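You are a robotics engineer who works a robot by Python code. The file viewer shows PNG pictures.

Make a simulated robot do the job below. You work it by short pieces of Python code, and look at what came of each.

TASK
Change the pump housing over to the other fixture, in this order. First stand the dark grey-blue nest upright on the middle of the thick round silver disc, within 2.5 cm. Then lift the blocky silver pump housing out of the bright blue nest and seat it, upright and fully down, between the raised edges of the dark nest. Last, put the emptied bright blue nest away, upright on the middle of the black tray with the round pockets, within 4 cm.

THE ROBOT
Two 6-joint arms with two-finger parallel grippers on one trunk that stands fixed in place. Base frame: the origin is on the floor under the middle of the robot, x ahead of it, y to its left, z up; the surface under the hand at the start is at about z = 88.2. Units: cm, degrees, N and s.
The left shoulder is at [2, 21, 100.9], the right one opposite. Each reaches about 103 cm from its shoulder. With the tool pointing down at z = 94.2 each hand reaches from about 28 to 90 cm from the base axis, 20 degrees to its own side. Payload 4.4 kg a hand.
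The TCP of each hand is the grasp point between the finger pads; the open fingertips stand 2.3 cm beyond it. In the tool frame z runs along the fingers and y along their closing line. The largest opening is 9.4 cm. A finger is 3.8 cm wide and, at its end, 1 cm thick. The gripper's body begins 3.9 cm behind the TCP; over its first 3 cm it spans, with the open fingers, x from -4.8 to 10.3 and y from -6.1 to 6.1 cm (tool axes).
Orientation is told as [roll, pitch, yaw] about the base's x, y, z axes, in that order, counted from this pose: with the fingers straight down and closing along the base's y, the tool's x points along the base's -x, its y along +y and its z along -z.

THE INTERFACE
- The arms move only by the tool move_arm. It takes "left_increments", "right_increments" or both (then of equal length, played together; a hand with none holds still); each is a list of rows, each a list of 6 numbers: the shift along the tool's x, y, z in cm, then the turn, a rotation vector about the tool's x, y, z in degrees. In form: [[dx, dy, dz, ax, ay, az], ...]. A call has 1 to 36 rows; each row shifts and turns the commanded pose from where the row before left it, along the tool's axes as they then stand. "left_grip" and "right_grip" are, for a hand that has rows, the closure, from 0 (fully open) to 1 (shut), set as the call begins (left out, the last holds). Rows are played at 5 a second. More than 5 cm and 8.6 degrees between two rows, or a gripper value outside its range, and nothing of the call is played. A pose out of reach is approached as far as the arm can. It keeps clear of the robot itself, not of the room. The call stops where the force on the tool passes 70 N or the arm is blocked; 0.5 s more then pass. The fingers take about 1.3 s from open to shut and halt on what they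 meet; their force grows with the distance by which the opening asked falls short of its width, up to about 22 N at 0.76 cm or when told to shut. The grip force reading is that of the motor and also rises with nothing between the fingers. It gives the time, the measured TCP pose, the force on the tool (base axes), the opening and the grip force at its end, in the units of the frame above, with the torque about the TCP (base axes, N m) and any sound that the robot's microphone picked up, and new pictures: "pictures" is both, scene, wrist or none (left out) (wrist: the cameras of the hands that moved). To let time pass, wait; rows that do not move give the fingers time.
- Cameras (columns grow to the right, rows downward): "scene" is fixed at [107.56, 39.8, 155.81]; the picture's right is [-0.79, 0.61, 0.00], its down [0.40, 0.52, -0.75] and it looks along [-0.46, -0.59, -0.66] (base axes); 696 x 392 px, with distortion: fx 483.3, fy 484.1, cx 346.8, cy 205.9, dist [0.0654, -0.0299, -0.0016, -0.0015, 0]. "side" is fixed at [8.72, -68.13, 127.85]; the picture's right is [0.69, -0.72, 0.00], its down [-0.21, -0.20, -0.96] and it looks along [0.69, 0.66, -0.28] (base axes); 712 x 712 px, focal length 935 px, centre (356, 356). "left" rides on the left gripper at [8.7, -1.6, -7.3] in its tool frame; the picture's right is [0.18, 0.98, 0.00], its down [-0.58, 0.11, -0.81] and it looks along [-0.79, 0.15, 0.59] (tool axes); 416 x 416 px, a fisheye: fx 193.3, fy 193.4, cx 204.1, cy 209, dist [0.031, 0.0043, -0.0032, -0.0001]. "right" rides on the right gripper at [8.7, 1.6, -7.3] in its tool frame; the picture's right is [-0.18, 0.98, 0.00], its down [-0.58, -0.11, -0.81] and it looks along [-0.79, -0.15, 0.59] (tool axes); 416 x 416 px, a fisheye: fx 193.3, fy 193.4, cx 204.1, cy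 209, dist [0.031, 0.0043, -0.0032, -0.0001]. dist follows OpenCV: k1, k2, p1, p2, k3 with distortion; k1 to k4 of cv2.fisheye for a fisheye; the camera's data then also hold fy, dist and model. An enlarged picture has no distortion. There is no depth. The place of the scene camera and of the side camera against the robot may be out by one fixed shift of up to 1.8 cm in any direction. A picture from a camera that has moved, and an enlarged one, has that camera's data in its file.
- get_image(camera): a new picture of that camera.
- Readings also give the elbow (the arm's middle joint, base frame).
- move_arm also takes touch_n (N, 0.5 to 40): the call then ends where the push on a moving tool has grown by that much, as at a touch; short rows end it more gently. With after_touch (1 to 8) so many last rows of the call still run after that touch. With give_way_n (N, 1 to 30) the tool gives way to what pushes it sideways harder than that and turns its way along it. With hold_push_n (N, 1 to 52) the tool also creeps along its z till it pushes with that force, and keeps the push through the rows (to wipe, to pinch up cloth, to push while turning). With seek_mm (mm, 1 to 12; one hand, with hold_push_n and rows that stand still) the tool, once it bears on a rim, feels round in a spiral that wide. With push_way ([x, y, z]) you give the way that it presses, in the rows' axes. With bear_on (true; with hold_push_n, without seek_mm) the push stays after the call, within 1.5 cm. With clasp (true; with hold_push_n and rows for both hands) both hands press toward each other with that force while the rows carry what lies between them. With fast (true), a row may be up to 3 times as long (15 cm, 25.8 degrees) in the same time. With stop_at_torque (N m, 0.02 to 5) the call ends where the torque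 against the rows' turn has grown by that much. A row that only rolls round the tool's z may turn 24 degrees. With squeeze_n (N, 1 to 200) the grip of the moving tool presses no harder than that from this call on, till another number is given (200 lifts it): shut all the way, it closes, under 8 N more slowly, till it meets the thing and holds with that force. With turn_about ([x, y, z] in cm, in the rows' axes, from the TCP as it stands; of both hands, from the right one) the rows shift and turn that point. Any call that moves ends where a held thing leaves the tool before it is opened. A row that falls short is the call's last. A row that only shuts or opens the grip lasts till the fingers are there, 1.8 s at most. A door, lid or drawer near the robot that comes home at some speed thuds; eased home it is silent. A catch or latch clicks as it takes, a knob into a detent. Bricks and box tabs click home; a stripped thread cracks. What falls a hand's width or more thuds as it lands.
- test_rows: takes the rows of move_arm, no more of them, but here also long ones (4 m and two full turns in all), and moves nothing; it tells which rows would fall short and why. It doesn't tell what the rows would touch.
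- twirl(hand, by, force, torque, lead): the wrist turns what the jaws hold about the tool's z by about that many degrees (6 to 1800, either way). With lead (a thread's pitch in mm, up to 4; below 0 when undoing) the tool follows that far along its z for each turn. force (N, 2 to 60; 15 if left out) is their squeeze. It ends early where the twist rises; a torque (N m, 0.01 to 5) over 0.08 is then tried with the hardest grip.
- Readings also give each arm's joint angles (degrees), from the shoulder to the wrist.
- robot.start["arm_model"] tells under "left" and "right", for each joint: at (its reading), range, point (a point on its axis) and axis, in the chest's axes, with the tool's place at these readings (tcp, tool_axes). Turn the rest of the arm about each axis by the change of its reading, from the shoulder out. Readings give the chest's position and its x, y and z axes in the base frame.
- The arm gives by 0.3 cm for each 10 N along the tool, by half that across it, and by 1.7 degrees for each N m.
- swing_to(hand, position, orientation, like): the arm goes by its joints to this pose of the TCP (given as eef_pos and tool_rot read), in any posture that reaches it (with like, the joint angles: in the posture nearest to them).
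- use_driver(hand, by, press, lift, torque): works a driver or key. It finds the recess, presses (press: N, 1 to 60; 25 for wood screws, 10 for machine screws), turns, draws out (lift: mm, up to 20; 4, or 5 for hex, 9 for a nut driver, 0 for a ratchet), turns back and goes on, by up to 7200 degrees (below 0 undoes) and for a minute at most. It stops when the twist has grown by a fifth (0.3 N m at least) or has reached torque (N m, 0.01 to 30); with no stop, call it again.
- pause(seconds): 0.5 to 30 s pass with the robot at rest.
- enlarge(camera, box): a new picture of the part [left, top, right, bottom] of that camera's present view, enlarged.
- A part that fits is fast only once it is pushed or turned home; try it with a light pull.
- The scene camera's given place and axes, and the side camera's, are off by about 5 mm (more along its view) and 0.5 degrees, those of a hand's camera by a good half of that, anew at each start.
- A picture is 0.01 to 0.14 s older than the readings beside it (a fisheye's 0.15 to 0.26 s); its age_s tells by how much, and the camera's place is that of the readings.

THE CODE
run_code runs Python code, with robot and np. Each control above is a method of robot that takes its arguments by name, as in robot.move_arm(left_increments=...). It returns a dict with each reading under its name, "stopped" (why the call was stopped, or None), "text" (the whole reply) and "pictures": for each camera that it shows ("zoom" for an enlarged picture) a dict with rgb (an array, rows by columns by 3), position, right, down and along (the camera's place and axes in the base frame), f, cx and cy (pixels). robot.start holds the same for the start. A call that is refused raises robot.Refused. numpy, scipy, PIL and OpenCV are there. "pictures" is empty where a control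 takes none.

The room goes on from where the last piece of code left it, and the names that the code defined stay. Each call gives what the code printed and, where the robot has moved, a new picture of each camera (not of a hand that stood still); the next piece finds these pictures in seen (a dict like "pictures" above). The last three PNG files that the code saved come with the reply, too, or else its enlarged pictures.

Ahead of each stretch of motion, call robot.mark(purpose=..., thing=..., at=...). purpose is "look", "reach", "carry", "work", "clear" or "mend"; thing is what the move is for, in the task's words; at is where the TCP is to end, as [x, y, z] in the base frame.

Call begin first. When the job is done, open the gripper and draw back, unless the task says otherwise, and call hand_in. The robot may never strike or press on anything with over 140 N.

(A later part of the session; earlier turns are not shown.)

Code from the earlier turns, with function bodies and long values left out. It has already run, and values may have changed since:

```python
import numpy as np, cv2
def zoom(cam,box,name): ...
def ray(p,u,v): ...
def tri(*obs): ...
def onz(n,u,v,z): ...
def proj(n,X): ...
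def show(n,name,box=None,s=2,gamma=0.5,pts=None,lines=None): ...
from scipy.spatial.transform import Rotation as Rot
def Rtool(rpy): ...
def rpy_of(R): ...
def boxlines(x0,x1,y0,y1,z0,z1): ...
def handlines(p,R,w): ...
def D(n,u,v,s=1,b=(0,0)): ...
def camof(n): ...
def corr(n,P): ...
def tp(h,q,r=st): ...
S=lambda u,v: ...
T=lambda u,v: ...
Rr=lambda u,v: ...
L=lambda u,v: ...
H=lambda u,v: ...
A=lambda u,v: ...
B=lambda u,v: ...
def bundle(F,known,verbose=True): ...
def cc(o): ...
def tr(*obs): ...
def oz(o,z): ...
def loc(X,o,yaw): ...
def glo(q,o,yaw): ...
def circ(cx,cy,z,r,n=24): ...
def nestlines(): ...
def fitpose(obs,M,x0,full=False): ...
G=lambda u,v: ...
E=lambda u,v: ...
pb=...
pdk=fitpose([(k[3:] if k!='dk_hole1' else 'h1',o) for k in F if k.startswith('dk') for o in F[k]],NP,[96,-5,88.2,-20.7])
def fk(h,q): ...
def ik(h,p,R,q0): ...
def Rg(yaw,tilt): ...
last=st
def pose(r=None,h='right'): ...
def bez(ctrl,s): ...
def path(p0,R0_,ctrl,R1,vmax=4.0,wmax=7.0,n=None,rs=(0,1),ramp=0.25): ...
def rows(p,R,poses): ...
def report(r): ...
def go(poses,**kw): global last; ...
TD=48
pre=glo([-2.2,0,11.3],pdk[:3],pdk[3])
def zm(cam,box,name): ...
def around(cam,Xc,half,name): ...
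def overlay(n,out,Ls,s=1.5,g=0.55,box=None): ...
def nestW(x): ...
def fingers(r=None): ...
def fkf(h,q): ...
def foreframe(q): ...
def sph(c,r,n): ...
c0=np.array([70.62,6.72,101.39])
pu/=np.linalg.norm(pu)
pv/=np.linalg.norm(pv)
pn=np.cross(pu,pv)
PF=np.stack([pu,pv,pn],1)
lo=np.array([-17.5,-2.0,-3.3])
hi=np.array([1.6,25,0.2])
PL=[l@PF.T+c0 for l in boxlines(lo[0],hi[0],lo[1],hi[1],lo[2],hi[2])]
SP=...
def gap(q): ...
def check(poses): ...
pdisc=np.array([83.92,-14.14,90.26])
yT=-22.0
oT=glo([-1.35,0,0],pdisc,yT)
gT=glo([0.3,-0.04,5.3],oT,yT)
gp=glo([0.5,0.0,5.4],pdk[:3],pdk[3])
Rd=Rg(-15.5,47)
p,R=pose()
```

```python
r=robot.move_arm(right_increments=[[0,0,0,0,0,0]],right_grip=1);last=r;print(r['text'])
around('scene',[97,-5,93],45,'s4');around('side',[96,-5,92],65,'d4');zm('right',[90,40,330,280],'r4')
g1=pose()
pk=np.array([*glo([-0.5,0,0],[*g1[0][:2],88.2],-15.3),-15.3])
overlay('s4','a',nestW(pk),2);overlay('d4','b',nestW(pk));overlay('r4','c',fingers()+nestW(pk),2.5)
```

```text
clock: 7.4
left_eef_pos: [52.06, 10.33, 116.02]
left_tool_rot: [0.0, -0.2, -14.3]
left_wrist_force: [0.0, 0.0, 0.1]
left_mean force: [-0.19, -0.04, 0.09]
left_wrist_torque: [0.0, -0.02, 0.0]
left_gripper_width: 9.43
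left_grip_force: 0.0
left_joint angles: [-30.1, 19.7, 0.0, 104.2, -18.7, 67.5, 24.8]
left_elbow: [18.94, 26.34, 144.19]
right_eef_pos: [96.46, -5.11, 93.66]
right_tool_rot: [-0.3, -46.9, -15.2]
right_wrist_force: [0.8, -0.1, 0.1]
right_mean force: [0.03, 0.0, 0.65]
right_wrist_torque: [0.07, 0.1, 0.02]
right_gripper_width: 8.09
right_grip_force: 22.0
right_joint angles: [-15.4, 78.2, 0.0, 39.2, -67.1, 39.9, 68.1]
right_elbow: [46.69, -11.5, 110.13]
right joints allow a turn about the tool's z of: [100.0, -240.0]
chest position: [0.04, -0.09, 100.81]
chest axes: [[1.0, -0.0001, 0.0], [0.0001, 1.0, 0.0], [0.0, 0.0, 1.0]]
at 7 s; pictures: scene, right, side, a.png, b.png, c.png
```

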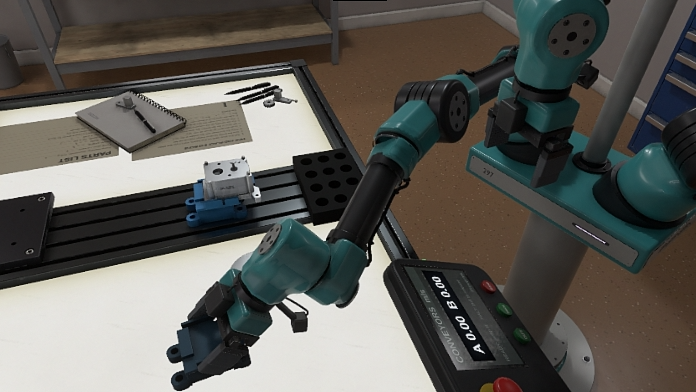

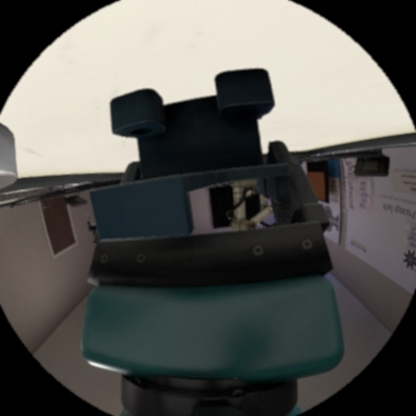

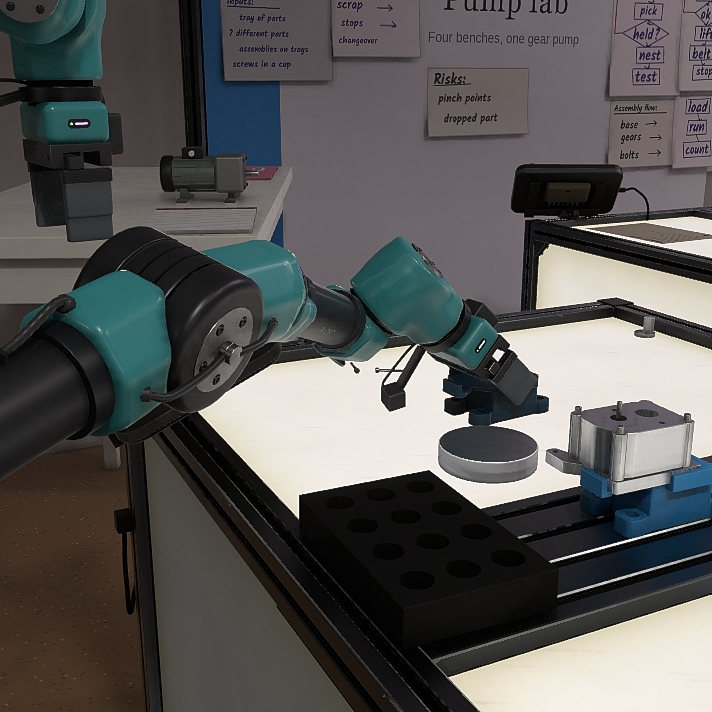

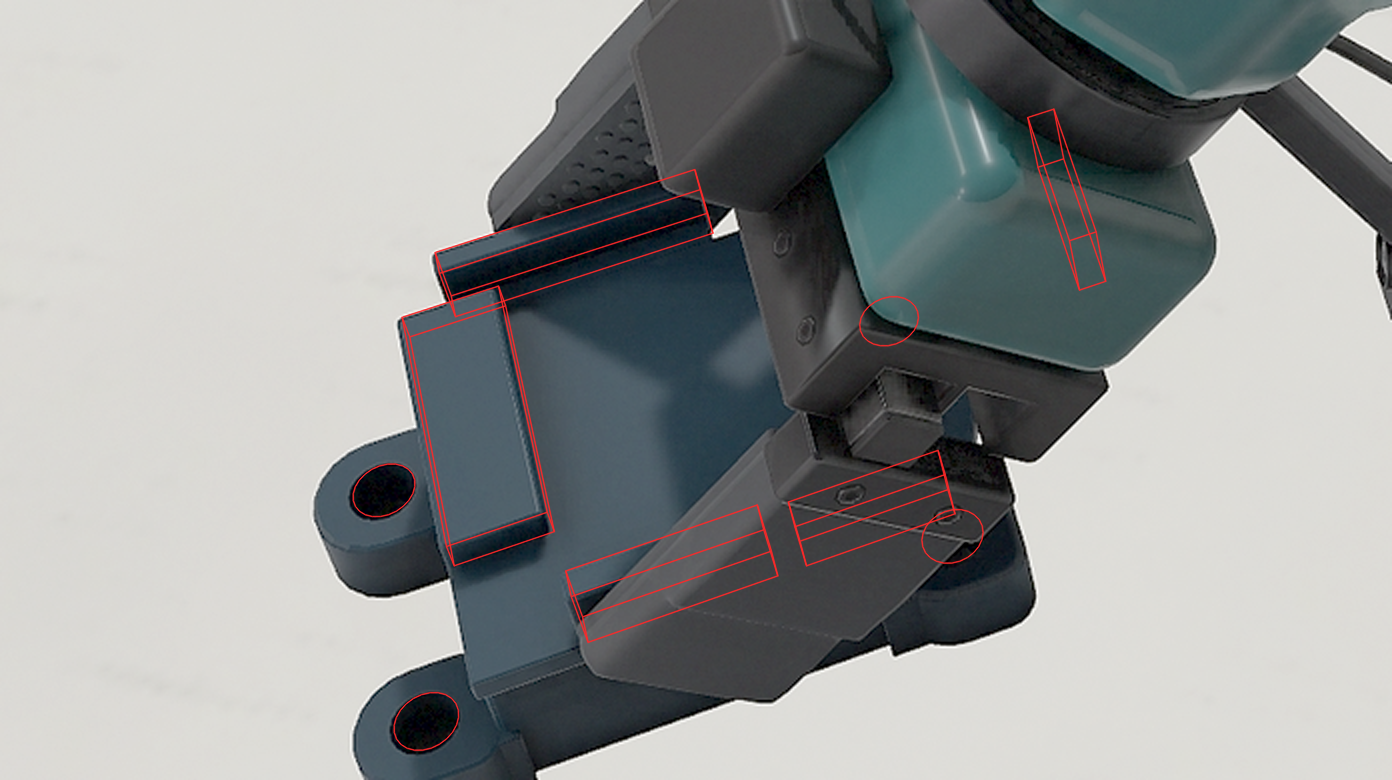

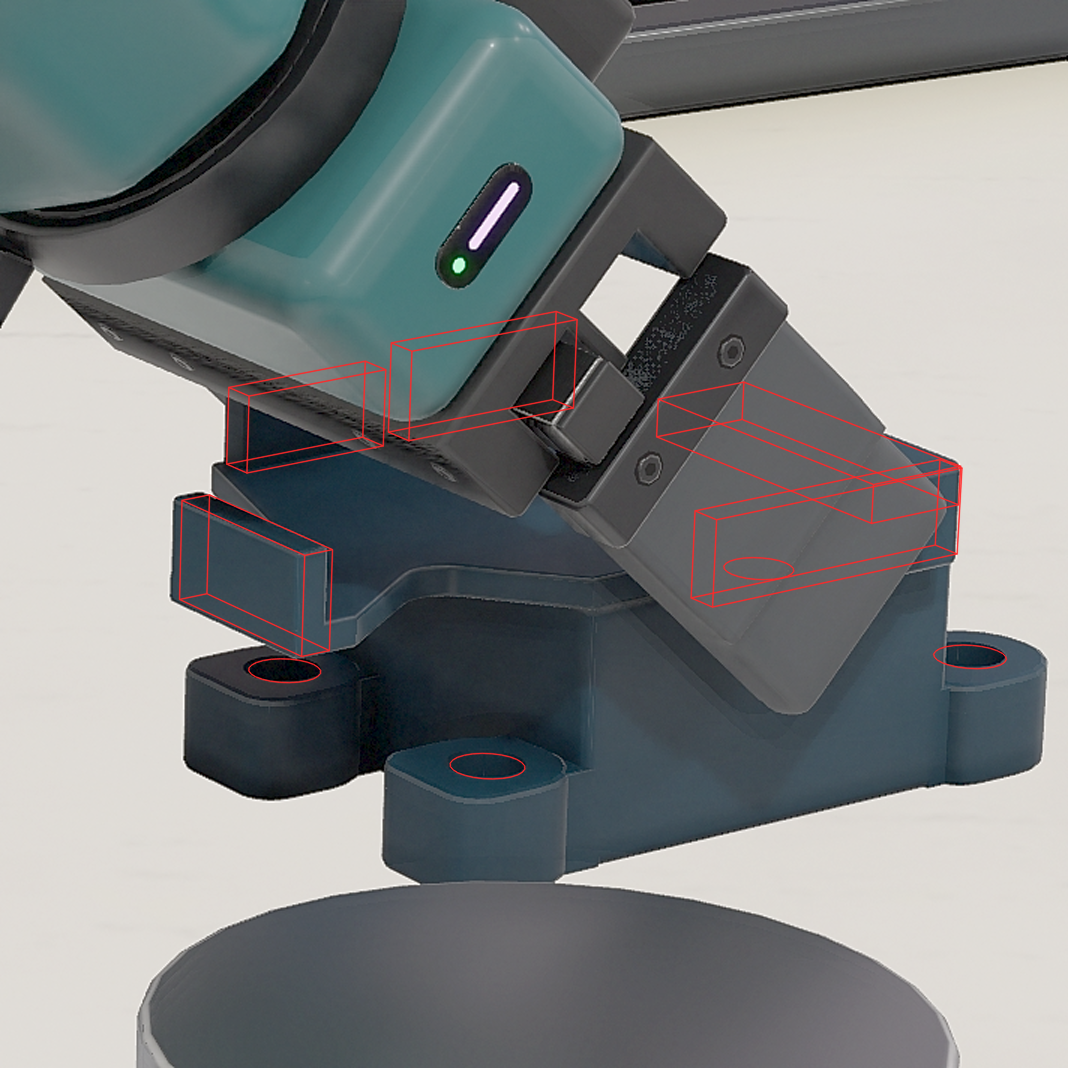

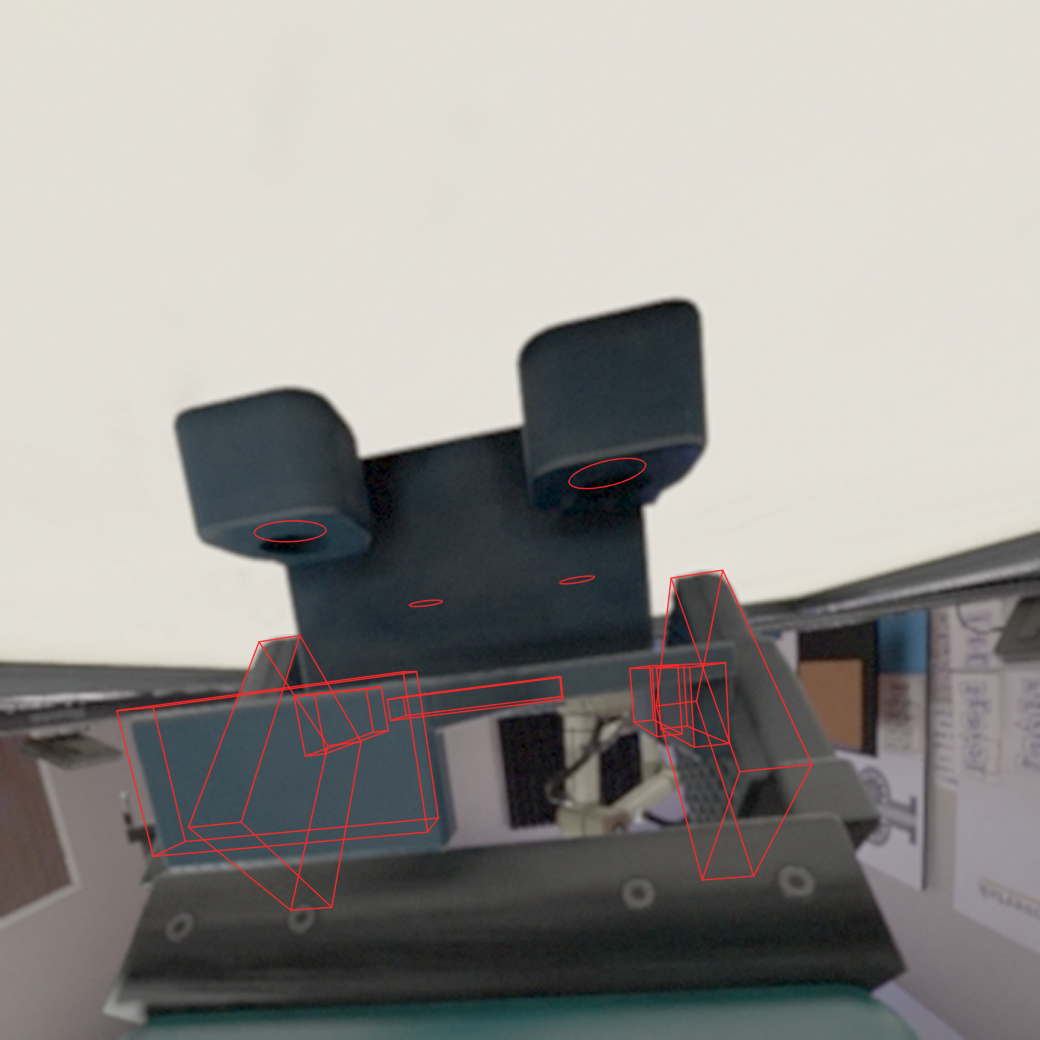

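```python
p,R=pose()
Rz=lambda a:Rot.from_euler('z',a,degrees=True).as_matrix()
yT=-22.5
oT=glo([-1.35,0,0],pdisc,yT);gT=glo([0.5,0,5.46],oT,yT);RT=Rz(-6.8)@R
hov=gT+[0,0,0.9]
pl=path(p,R,[p+[-0.3,-1,7],gT+[0.5,0.3,7.5],hov],RT,vmax=2.4,rs=(0.25,0.9))
check(pl)
robot.mark(purpose='carry',thing='dark grey-blue nest',at=[float(x) for x in gT])
r=go(pl)
pk=np.array([*(oT+[0,0,0.9]),yT])
around('scene',[84,-14,93],45,'s5');around('side',[84,-14,93],75,'d5');zm('right',[90,40,330,280],'r5')
DC=[circ(*pdisc,5.15,48)]
overlay('s5','a',nestW(pk)+DC,2);overlay('d5','b',nestW(pk)+DC);overlay('r5','c',nestW(pk)+DC,2.5)
```

```text
[96.4 -5.2 94.2] [-16.  77.   0.  40. -67.  40.  68.] 0.0 gap (np.float64(1.5), 3, np.float64(97.0))
[96.1 -5.5 95.4] [-16.  76.   0.  42. -68.  40.  69.] 0.0 gap (np.float64(2.0), 3, np.float64(98.2))
[95.2 -6.2 97. ] [-16.  72.   0.  48. -70.  39.  72.] 0.0 gap (np.float64(2.9), 2, np.float64(99.7))
[93.8 -7.2 98.4] [-15.  67.   0.  56. -74.  38.  77.] 0.0 gap (np.float64(3.7), 9, np.float64(101.0))
[92.2 -8.3 99.5] [-15.  63.   0.  63. -78.  38.  82.] 0.0 gap (np.float64(4.3), 0, np.float64(101.9))
[ 90.4  -9.4 100.1] [-15.  60.   0.  69. -82.  38.  88.] 0.0 gap (np.float64(5.1), 0, np.float64(102.5))
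[ 88.5 -10.6 100.4] [-14.  57.   0.  75. -86.  38.  93.] 0.0 gap (np.float64(6.3), 0, np.float64(102.9))
[ 86.7 -11.7 100.3] [-13.  54.   0.  81. -90.  38.  98.] 0.0 gap (np.float64(7.7), 0, np.float64(102.8))
[ 84.9 -12.8  99.6] [-12.  52.   0.  86. -94.  38. 104.] 0.0 gap (np.float64(9.2), 0, np.float64(102.2))
[ 83.6 -13.5  98.3] [-11.  51.   0.  89. -98.  39. 108.] 0.0 gap (np.float64(10.3), 0, np.float64(101.0))
[ 83.2 -13.8  97.1] [ -11.   51.    0.   90. -100.   38.  111.] 0.0 gap (np.float64(10.8), 0, np.float64(99.9))
[ 83.1 -13.8  96.6] [ -10.   52.    0.   91. -101.   38.  112.] 0.0 gap (np.float64(10.9), 0, np.float64(99.4))
clock: 10.1
left_eef_pos: [52.06, 10.33, 116.02]
left_tool_rot: [0.0, -0.2, -14.3]
left_wrist_force: [1.0, -0.1, 0.4]
left_wrist_torque: [0.0, -0.03, -0.02]
left_gripper_width: 9.43
left_grip_force: 0.1
left_joint angles: [-30.1, 19.7, 0.0, 104.2, -18.7, 67.5, 24.8]
left_elbow: [18.94, 26.34, 144.19]
right_eef_pos: [83.18, -13.8, 96.36]
right_tool_rot: [0.2, -46.9, -22.4]
right_wrist_force: [0.3, -0.2, -1.7]
right_wrist_torque: [0.04, 0.05, -0.01]
right_gripper_width: 8.09
right_grip_force: 22.2
right_joint angles: [-10.2, 51.9, 0.0, 90.5, -101.5, 38.1, 112.2]
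right_elbow: [40.79, -23.21, 127.43]
right joints allow a turn about the tool's z of: [60.0, -280.0]
chest position: [0.04, -0.09, 100.81]
chest axes: [[1.0, 0.0, 0.0], [0.0, 1.0, 0.0], [0.0, 0.0, 1.0]]
at 10 s; pictures: scene, right, side, a.png, b.png, c.png
```

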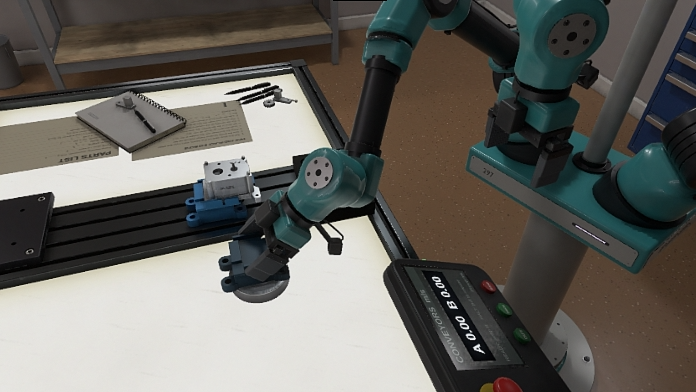

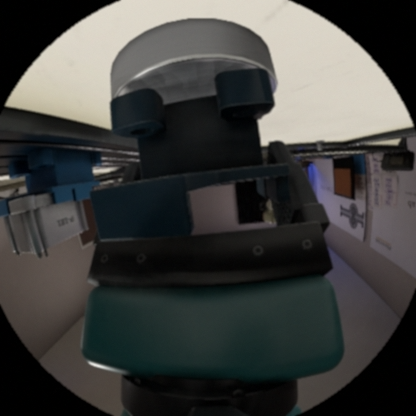

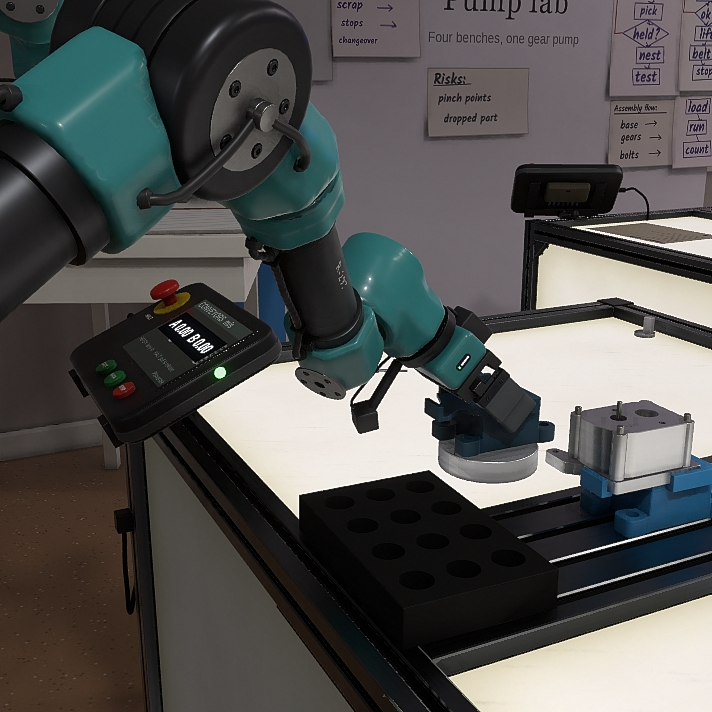

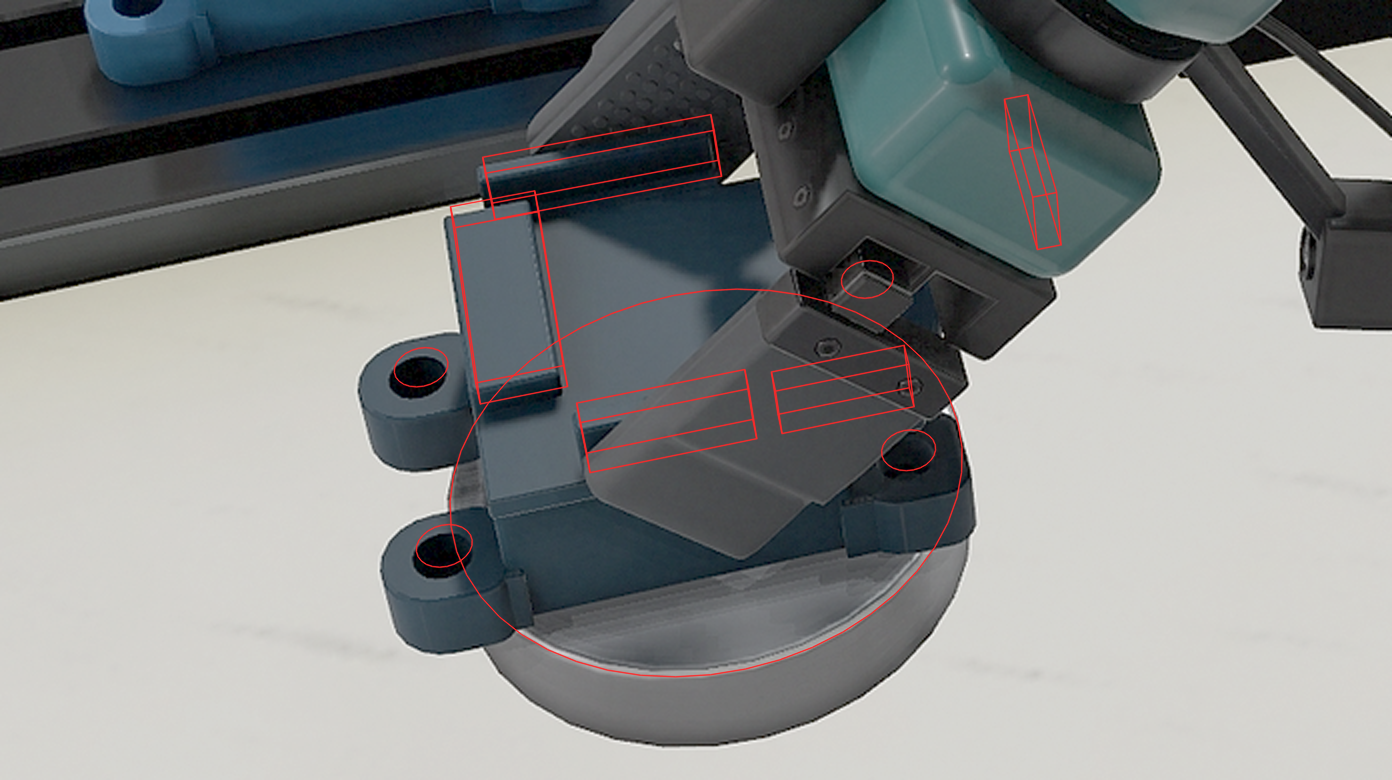

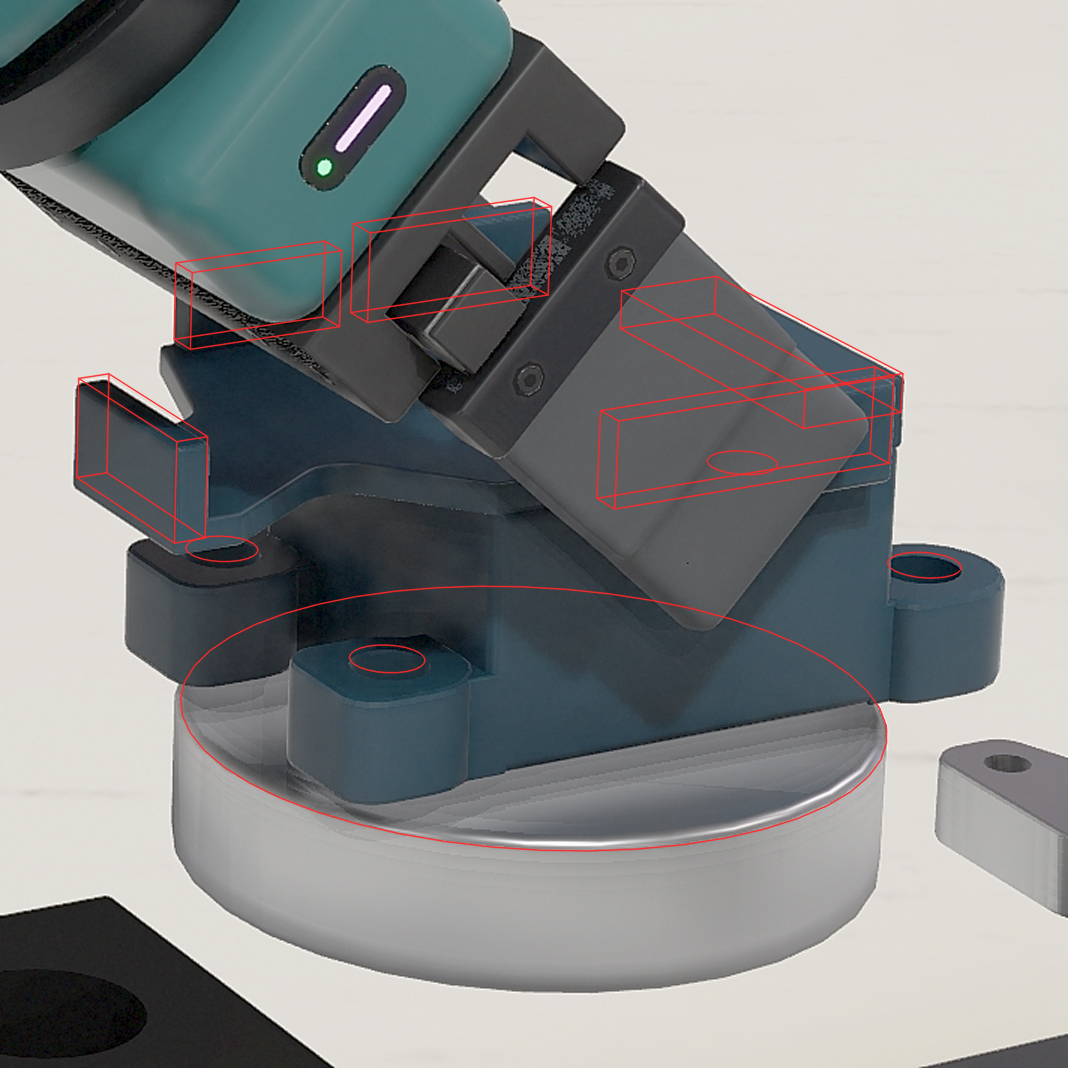

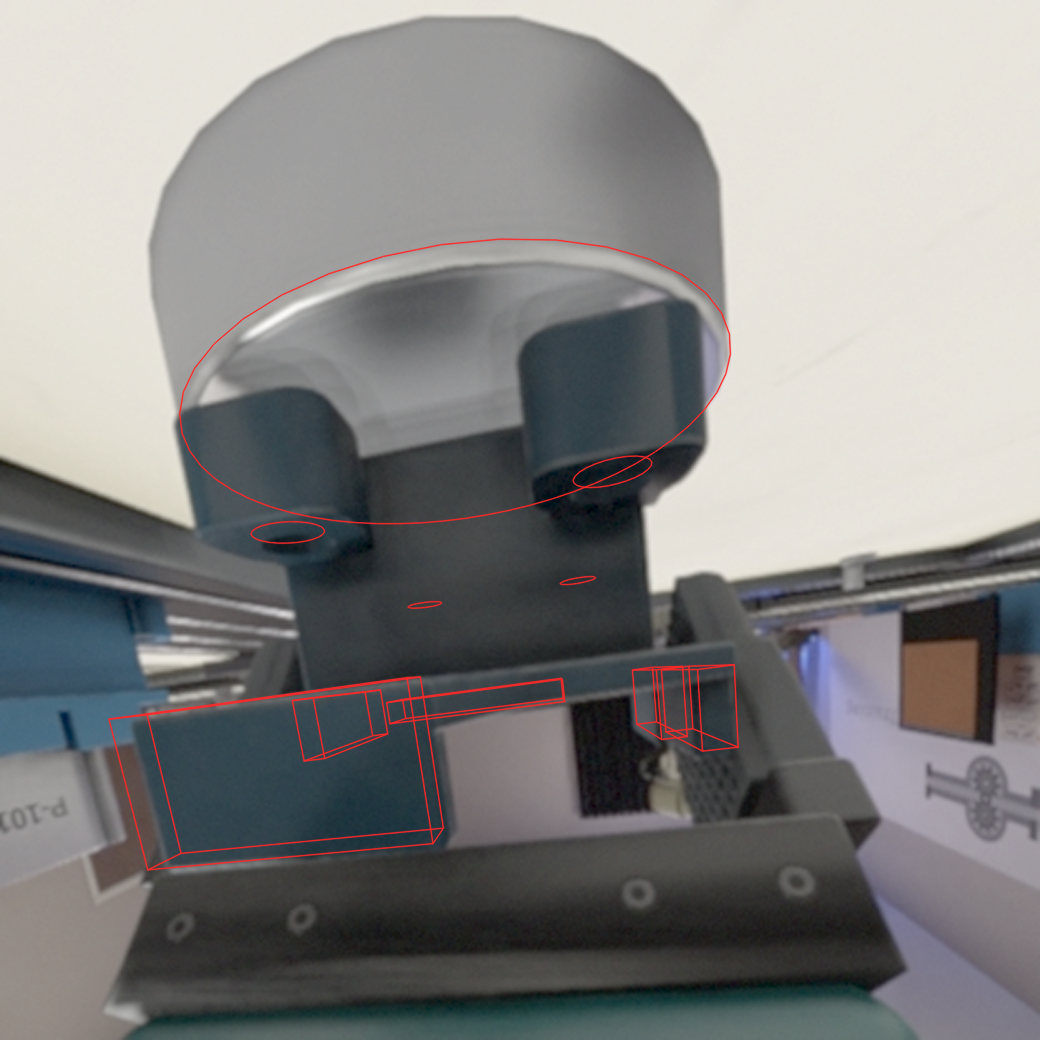

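```python
p,R=pose()
r=go([(p+[0,0,-0.2*i],R) for i in range(1,8)],touch_n=3)
```

```text
clock: 11.4
left_eef_pos: [52.06, 10.33, 116.02]
left_tool_rot: [0.0, -0.2, -14.3]
left_wrist_force: [0.2, 0.4, 0.8]
left_wrist_torque: [0.05, -0.01, 0.02]
left_gripper_width: 9.43
left_grip_force: 0.0
left_joint angles: [-30.1, 19.7, 0.0, 104.2, -18.7, 67.5, 24.8]
left_elbow: [18.94, 26.34, 144.19]
right_eef_pos: [83.28, -13.88, 95.93]
right_tool_rot: [0.0, -46.8, -22.3]
right_wrist_force: [0.3, -0.6, 0.3]
right_wrist_torque: [-0.04, 0.07, 0.0]
right_gripper_width: 8.09
right_grip_force: 22.0
right_joint angles: [-10.0, 52.1, 0.0, 90.7, -102.1, 38.1, 112.7]
right_elbow: [40.62, -23.36, 127.32]
right joints allow a turn about the tool's z of: [60.0, -280.0]
chest position: [0.04, -0.09, 100.81]
chest axes: [[1.0, 0.0, 0.0], [0.0, 1.0, 0.0], [0.0, 0.0, 1.0]]
stopped in row 4 (right hand): the force on the tool changed by as much as was asked; the commanded pose now lies on the row's line, as far along as the tool got
at 11 s; pictures: scene, right, side
```

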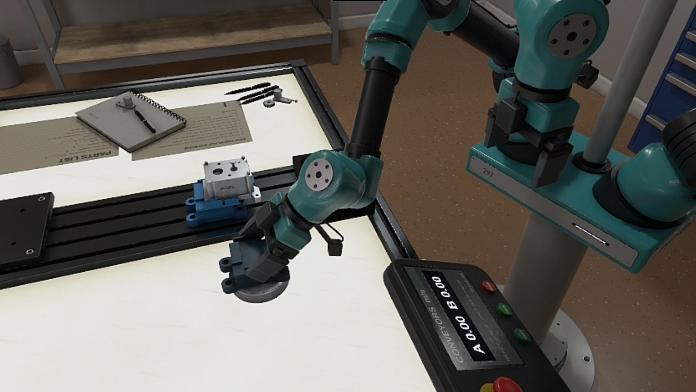

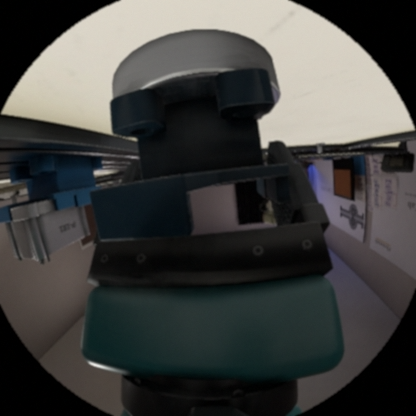

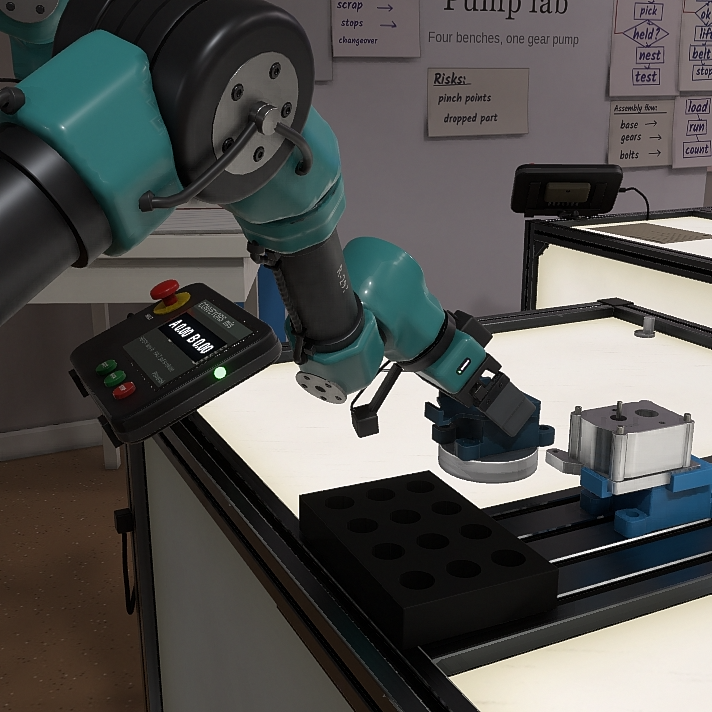

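```python
around('side',[84,-14,92],65,'d6');zm('right',[100,20,300,220],'r6')
show('d6','a',None,1.5,.55);show('r6','b',None,2.5,.55)
```

```text
at 11 s; pictures: a.png, b.png
```

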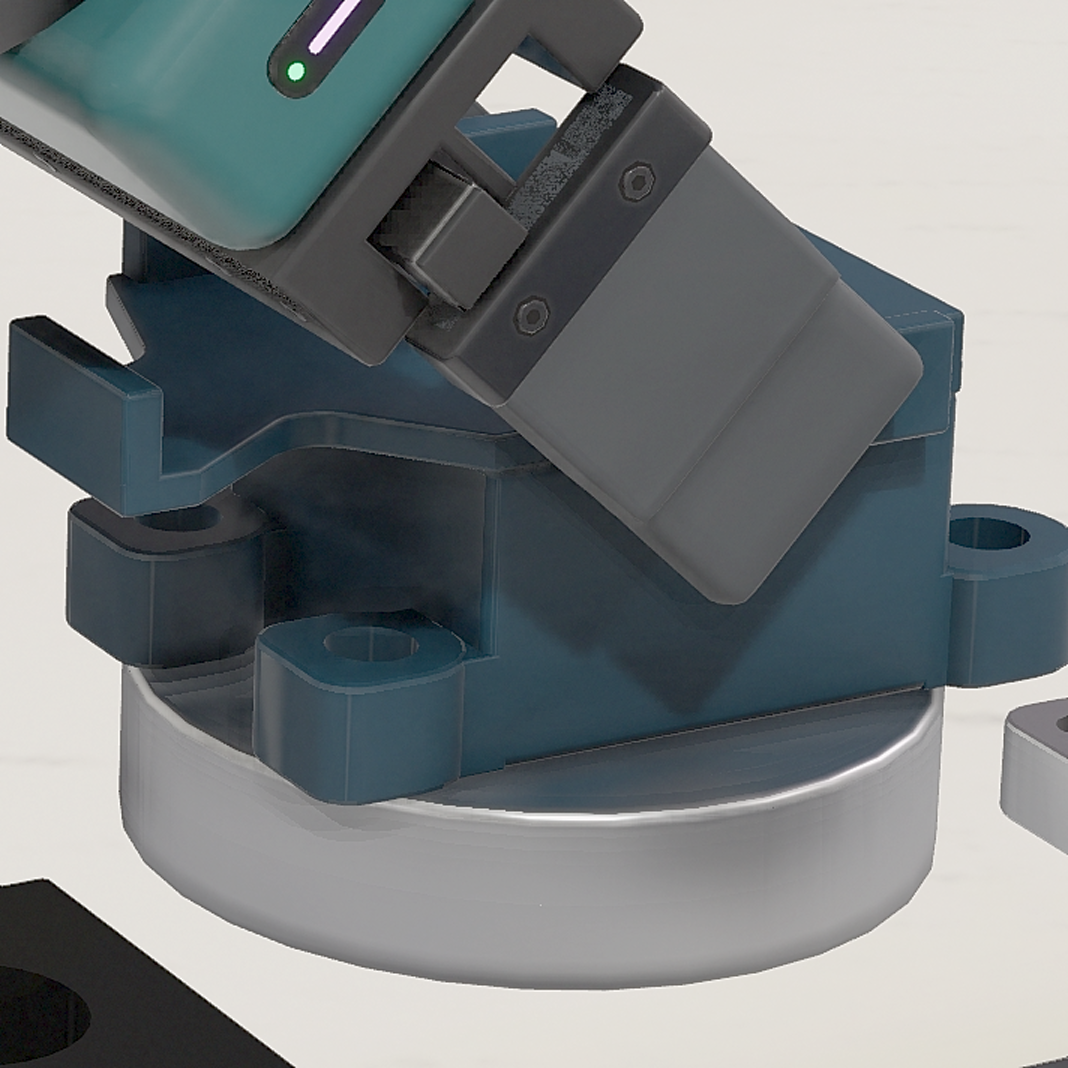

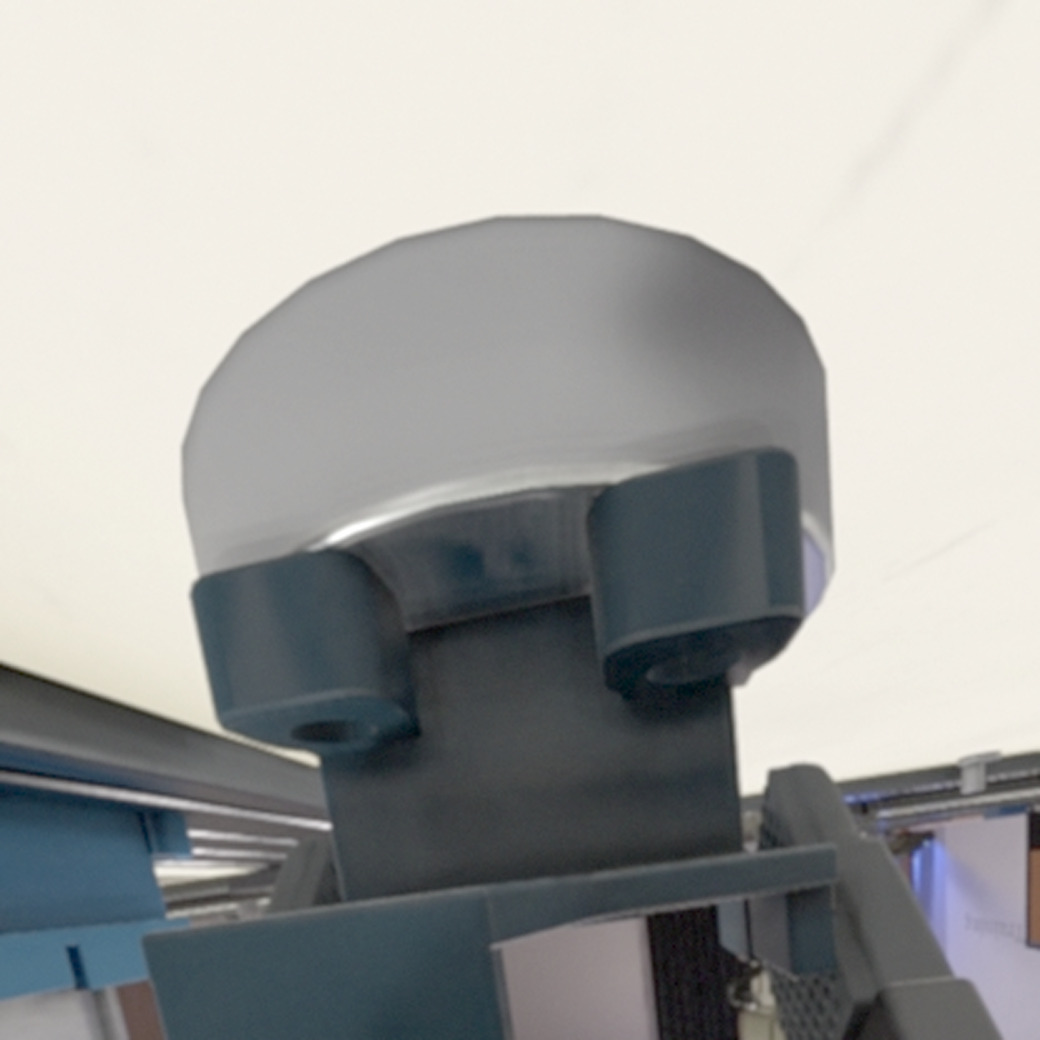

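```python
p,R=pose()
up=p+[-0.9,0.37,4.5]
robot.mark(purpose='clear',thing='dark grey-blue nest',at=[float(x) for x in up])
r=robot.move_arm(right_increments=[[0,0,0,0,0,0]],right_grip=0);last=r;print(r['right_gripper_width'],r['right_eef_pos'],r['stopped'])
p,R=pose()
r=robot.move_arm(right_increments=rows(p,R,path(p,R,[up],R,n=3)));last=r;print(r['right_eef_pos'],r['right_wrist_force'],r['stopped'])
yH=-22.8
gH=glo([-1.45,-0.1,8.4],pb[:3],pb[3]);RH=Rg(yH,0);preH=gH+[0,0,5.6]
p,R=pose()
pl=path(p,R,[p+[-1,-2,6.5],preH+[0,3,5],preH],RH,vmax=3.2,rs=(0,0.92))
check(pl)
robot.mark(purpose='reach',thing='pump housing',at=[float(x) for x in gH])
r=go(pl)
pk=np.array([*oT,yT])
around('scene',[84,-14,93],36,'s7');around('side',[83,-14,93],68,'d7');zm('right',[110,20,310,220],'r7')
show('s7','a',None,2,.5);show('d7','b',None,1.5,.5);overlay('r7','c',nestW(pb)+fingers(),2.5)
```

```text
9.4 [83.27, -13.87, 95.92] None
[82.2, -13.68, 100.44] [1.1, 0.7, -0.2] None
[ 82.1 -14.  101.2] [-13.  48.   0.  91. -92.  39. 104.] 0.0 gap (np.float64(11.7), 0, np.float64(104.3))
[ 81.7 -15.  102.8] [-13.  46.   0.  89. -80.  39.  93.] 0.0 gap (np.float64(12.7), 0, np.float64(107.1))
[ 81.2 -17.1 104.5] [-13.  45.   0.  85. -64.  41.  77.] 0.0 gap (np.float64(15.1), 0, np.float64(110.8))
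[ 80.7 -19.6 105.7] [-13.  45.   0.  79. -50.  46.  63.] 0.0 gap (np.float64(18.2), 0, np.float64(114.0))
[ 80.2 -22.3 106.5] [-11.  45.   0.  73. -40.  53.  52.] 0.0 gap (np.float64(21.5), 0, np.float64(116.6))
[ 79.8 -25.1 106.8] [ -9.  46.   0.  67. -32.  60.  44.] 0.0 gap (np.float64(24.9), 0, np.float64(118.4))
[ 79.4 -27.9 106.6] [ -7.  48.   0.  61. -26.  69.  37.] 0.0 gap (np.float64(28.1), 0, np.float64(119.3))
[ 79.  -30.5 105.8] [ -4.  50.   0.  54. -22.  77.  32.] 0.0 gap (np.float64(30.8), 0, np.float64(119.1))
[ 78.9 -32.  104.6] [ -3.  51.   0.  52. -20.  79.  30.] 0.0 gap (np.float64(31.7), 9, np.float64(118.1))
[ 78.9 -32.5 104. ] [ -2.  51.   0.  52. -21.  78.  30.] 0.0 gap (np.float64(31.7), 9, np.float64(117.5))
clock: 15.5
left_eef_pos: [52.06, 10.34, 116.02]
left_tool_rot: [0.0, -0.2, -14.3]
left_wrist_force: [0.5, 0.2, -0.6]
left_wrist_torque: [-0.01, -0.01, 0.04]
left_gripper_width: 9.43
left_grip_force: 0.1
left_joint angles: [-30.1, 19.7, 0.0, 104.2, -18.7, 67.5, 24.8]
left_elbow: [18.94, 26.34, 144.19]
right_eef_pos: [78.94, -32.25, 104.09]
right_tool_rot: [0.1, 0.0, -22.8]
right_wrist_force: [0.4, -0.5, 0.5]
right_wrist_torque: [0.0, -0.02, -0.02]
right_gripper_width: 9.4
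right_grip_force: 0.0
right_joint angles: [-2.4, 51.5, 0.0, 52.0, -20.4, 78.0, 29.7]
right_elbow: [41.26, -28.05, 125.55]
right joints allow a turn about the tool's z of: [140.0, -200.0]
chest position: [0.04, -0.09, 100.81]
chest axes: [[1.0, 0.0, 0.0], [0.0, 1.0, 0.0], [0.0, 0.0, 1.0]]
at 16 s; pictures: scene, right, side, a.png, b.png, c.png
```

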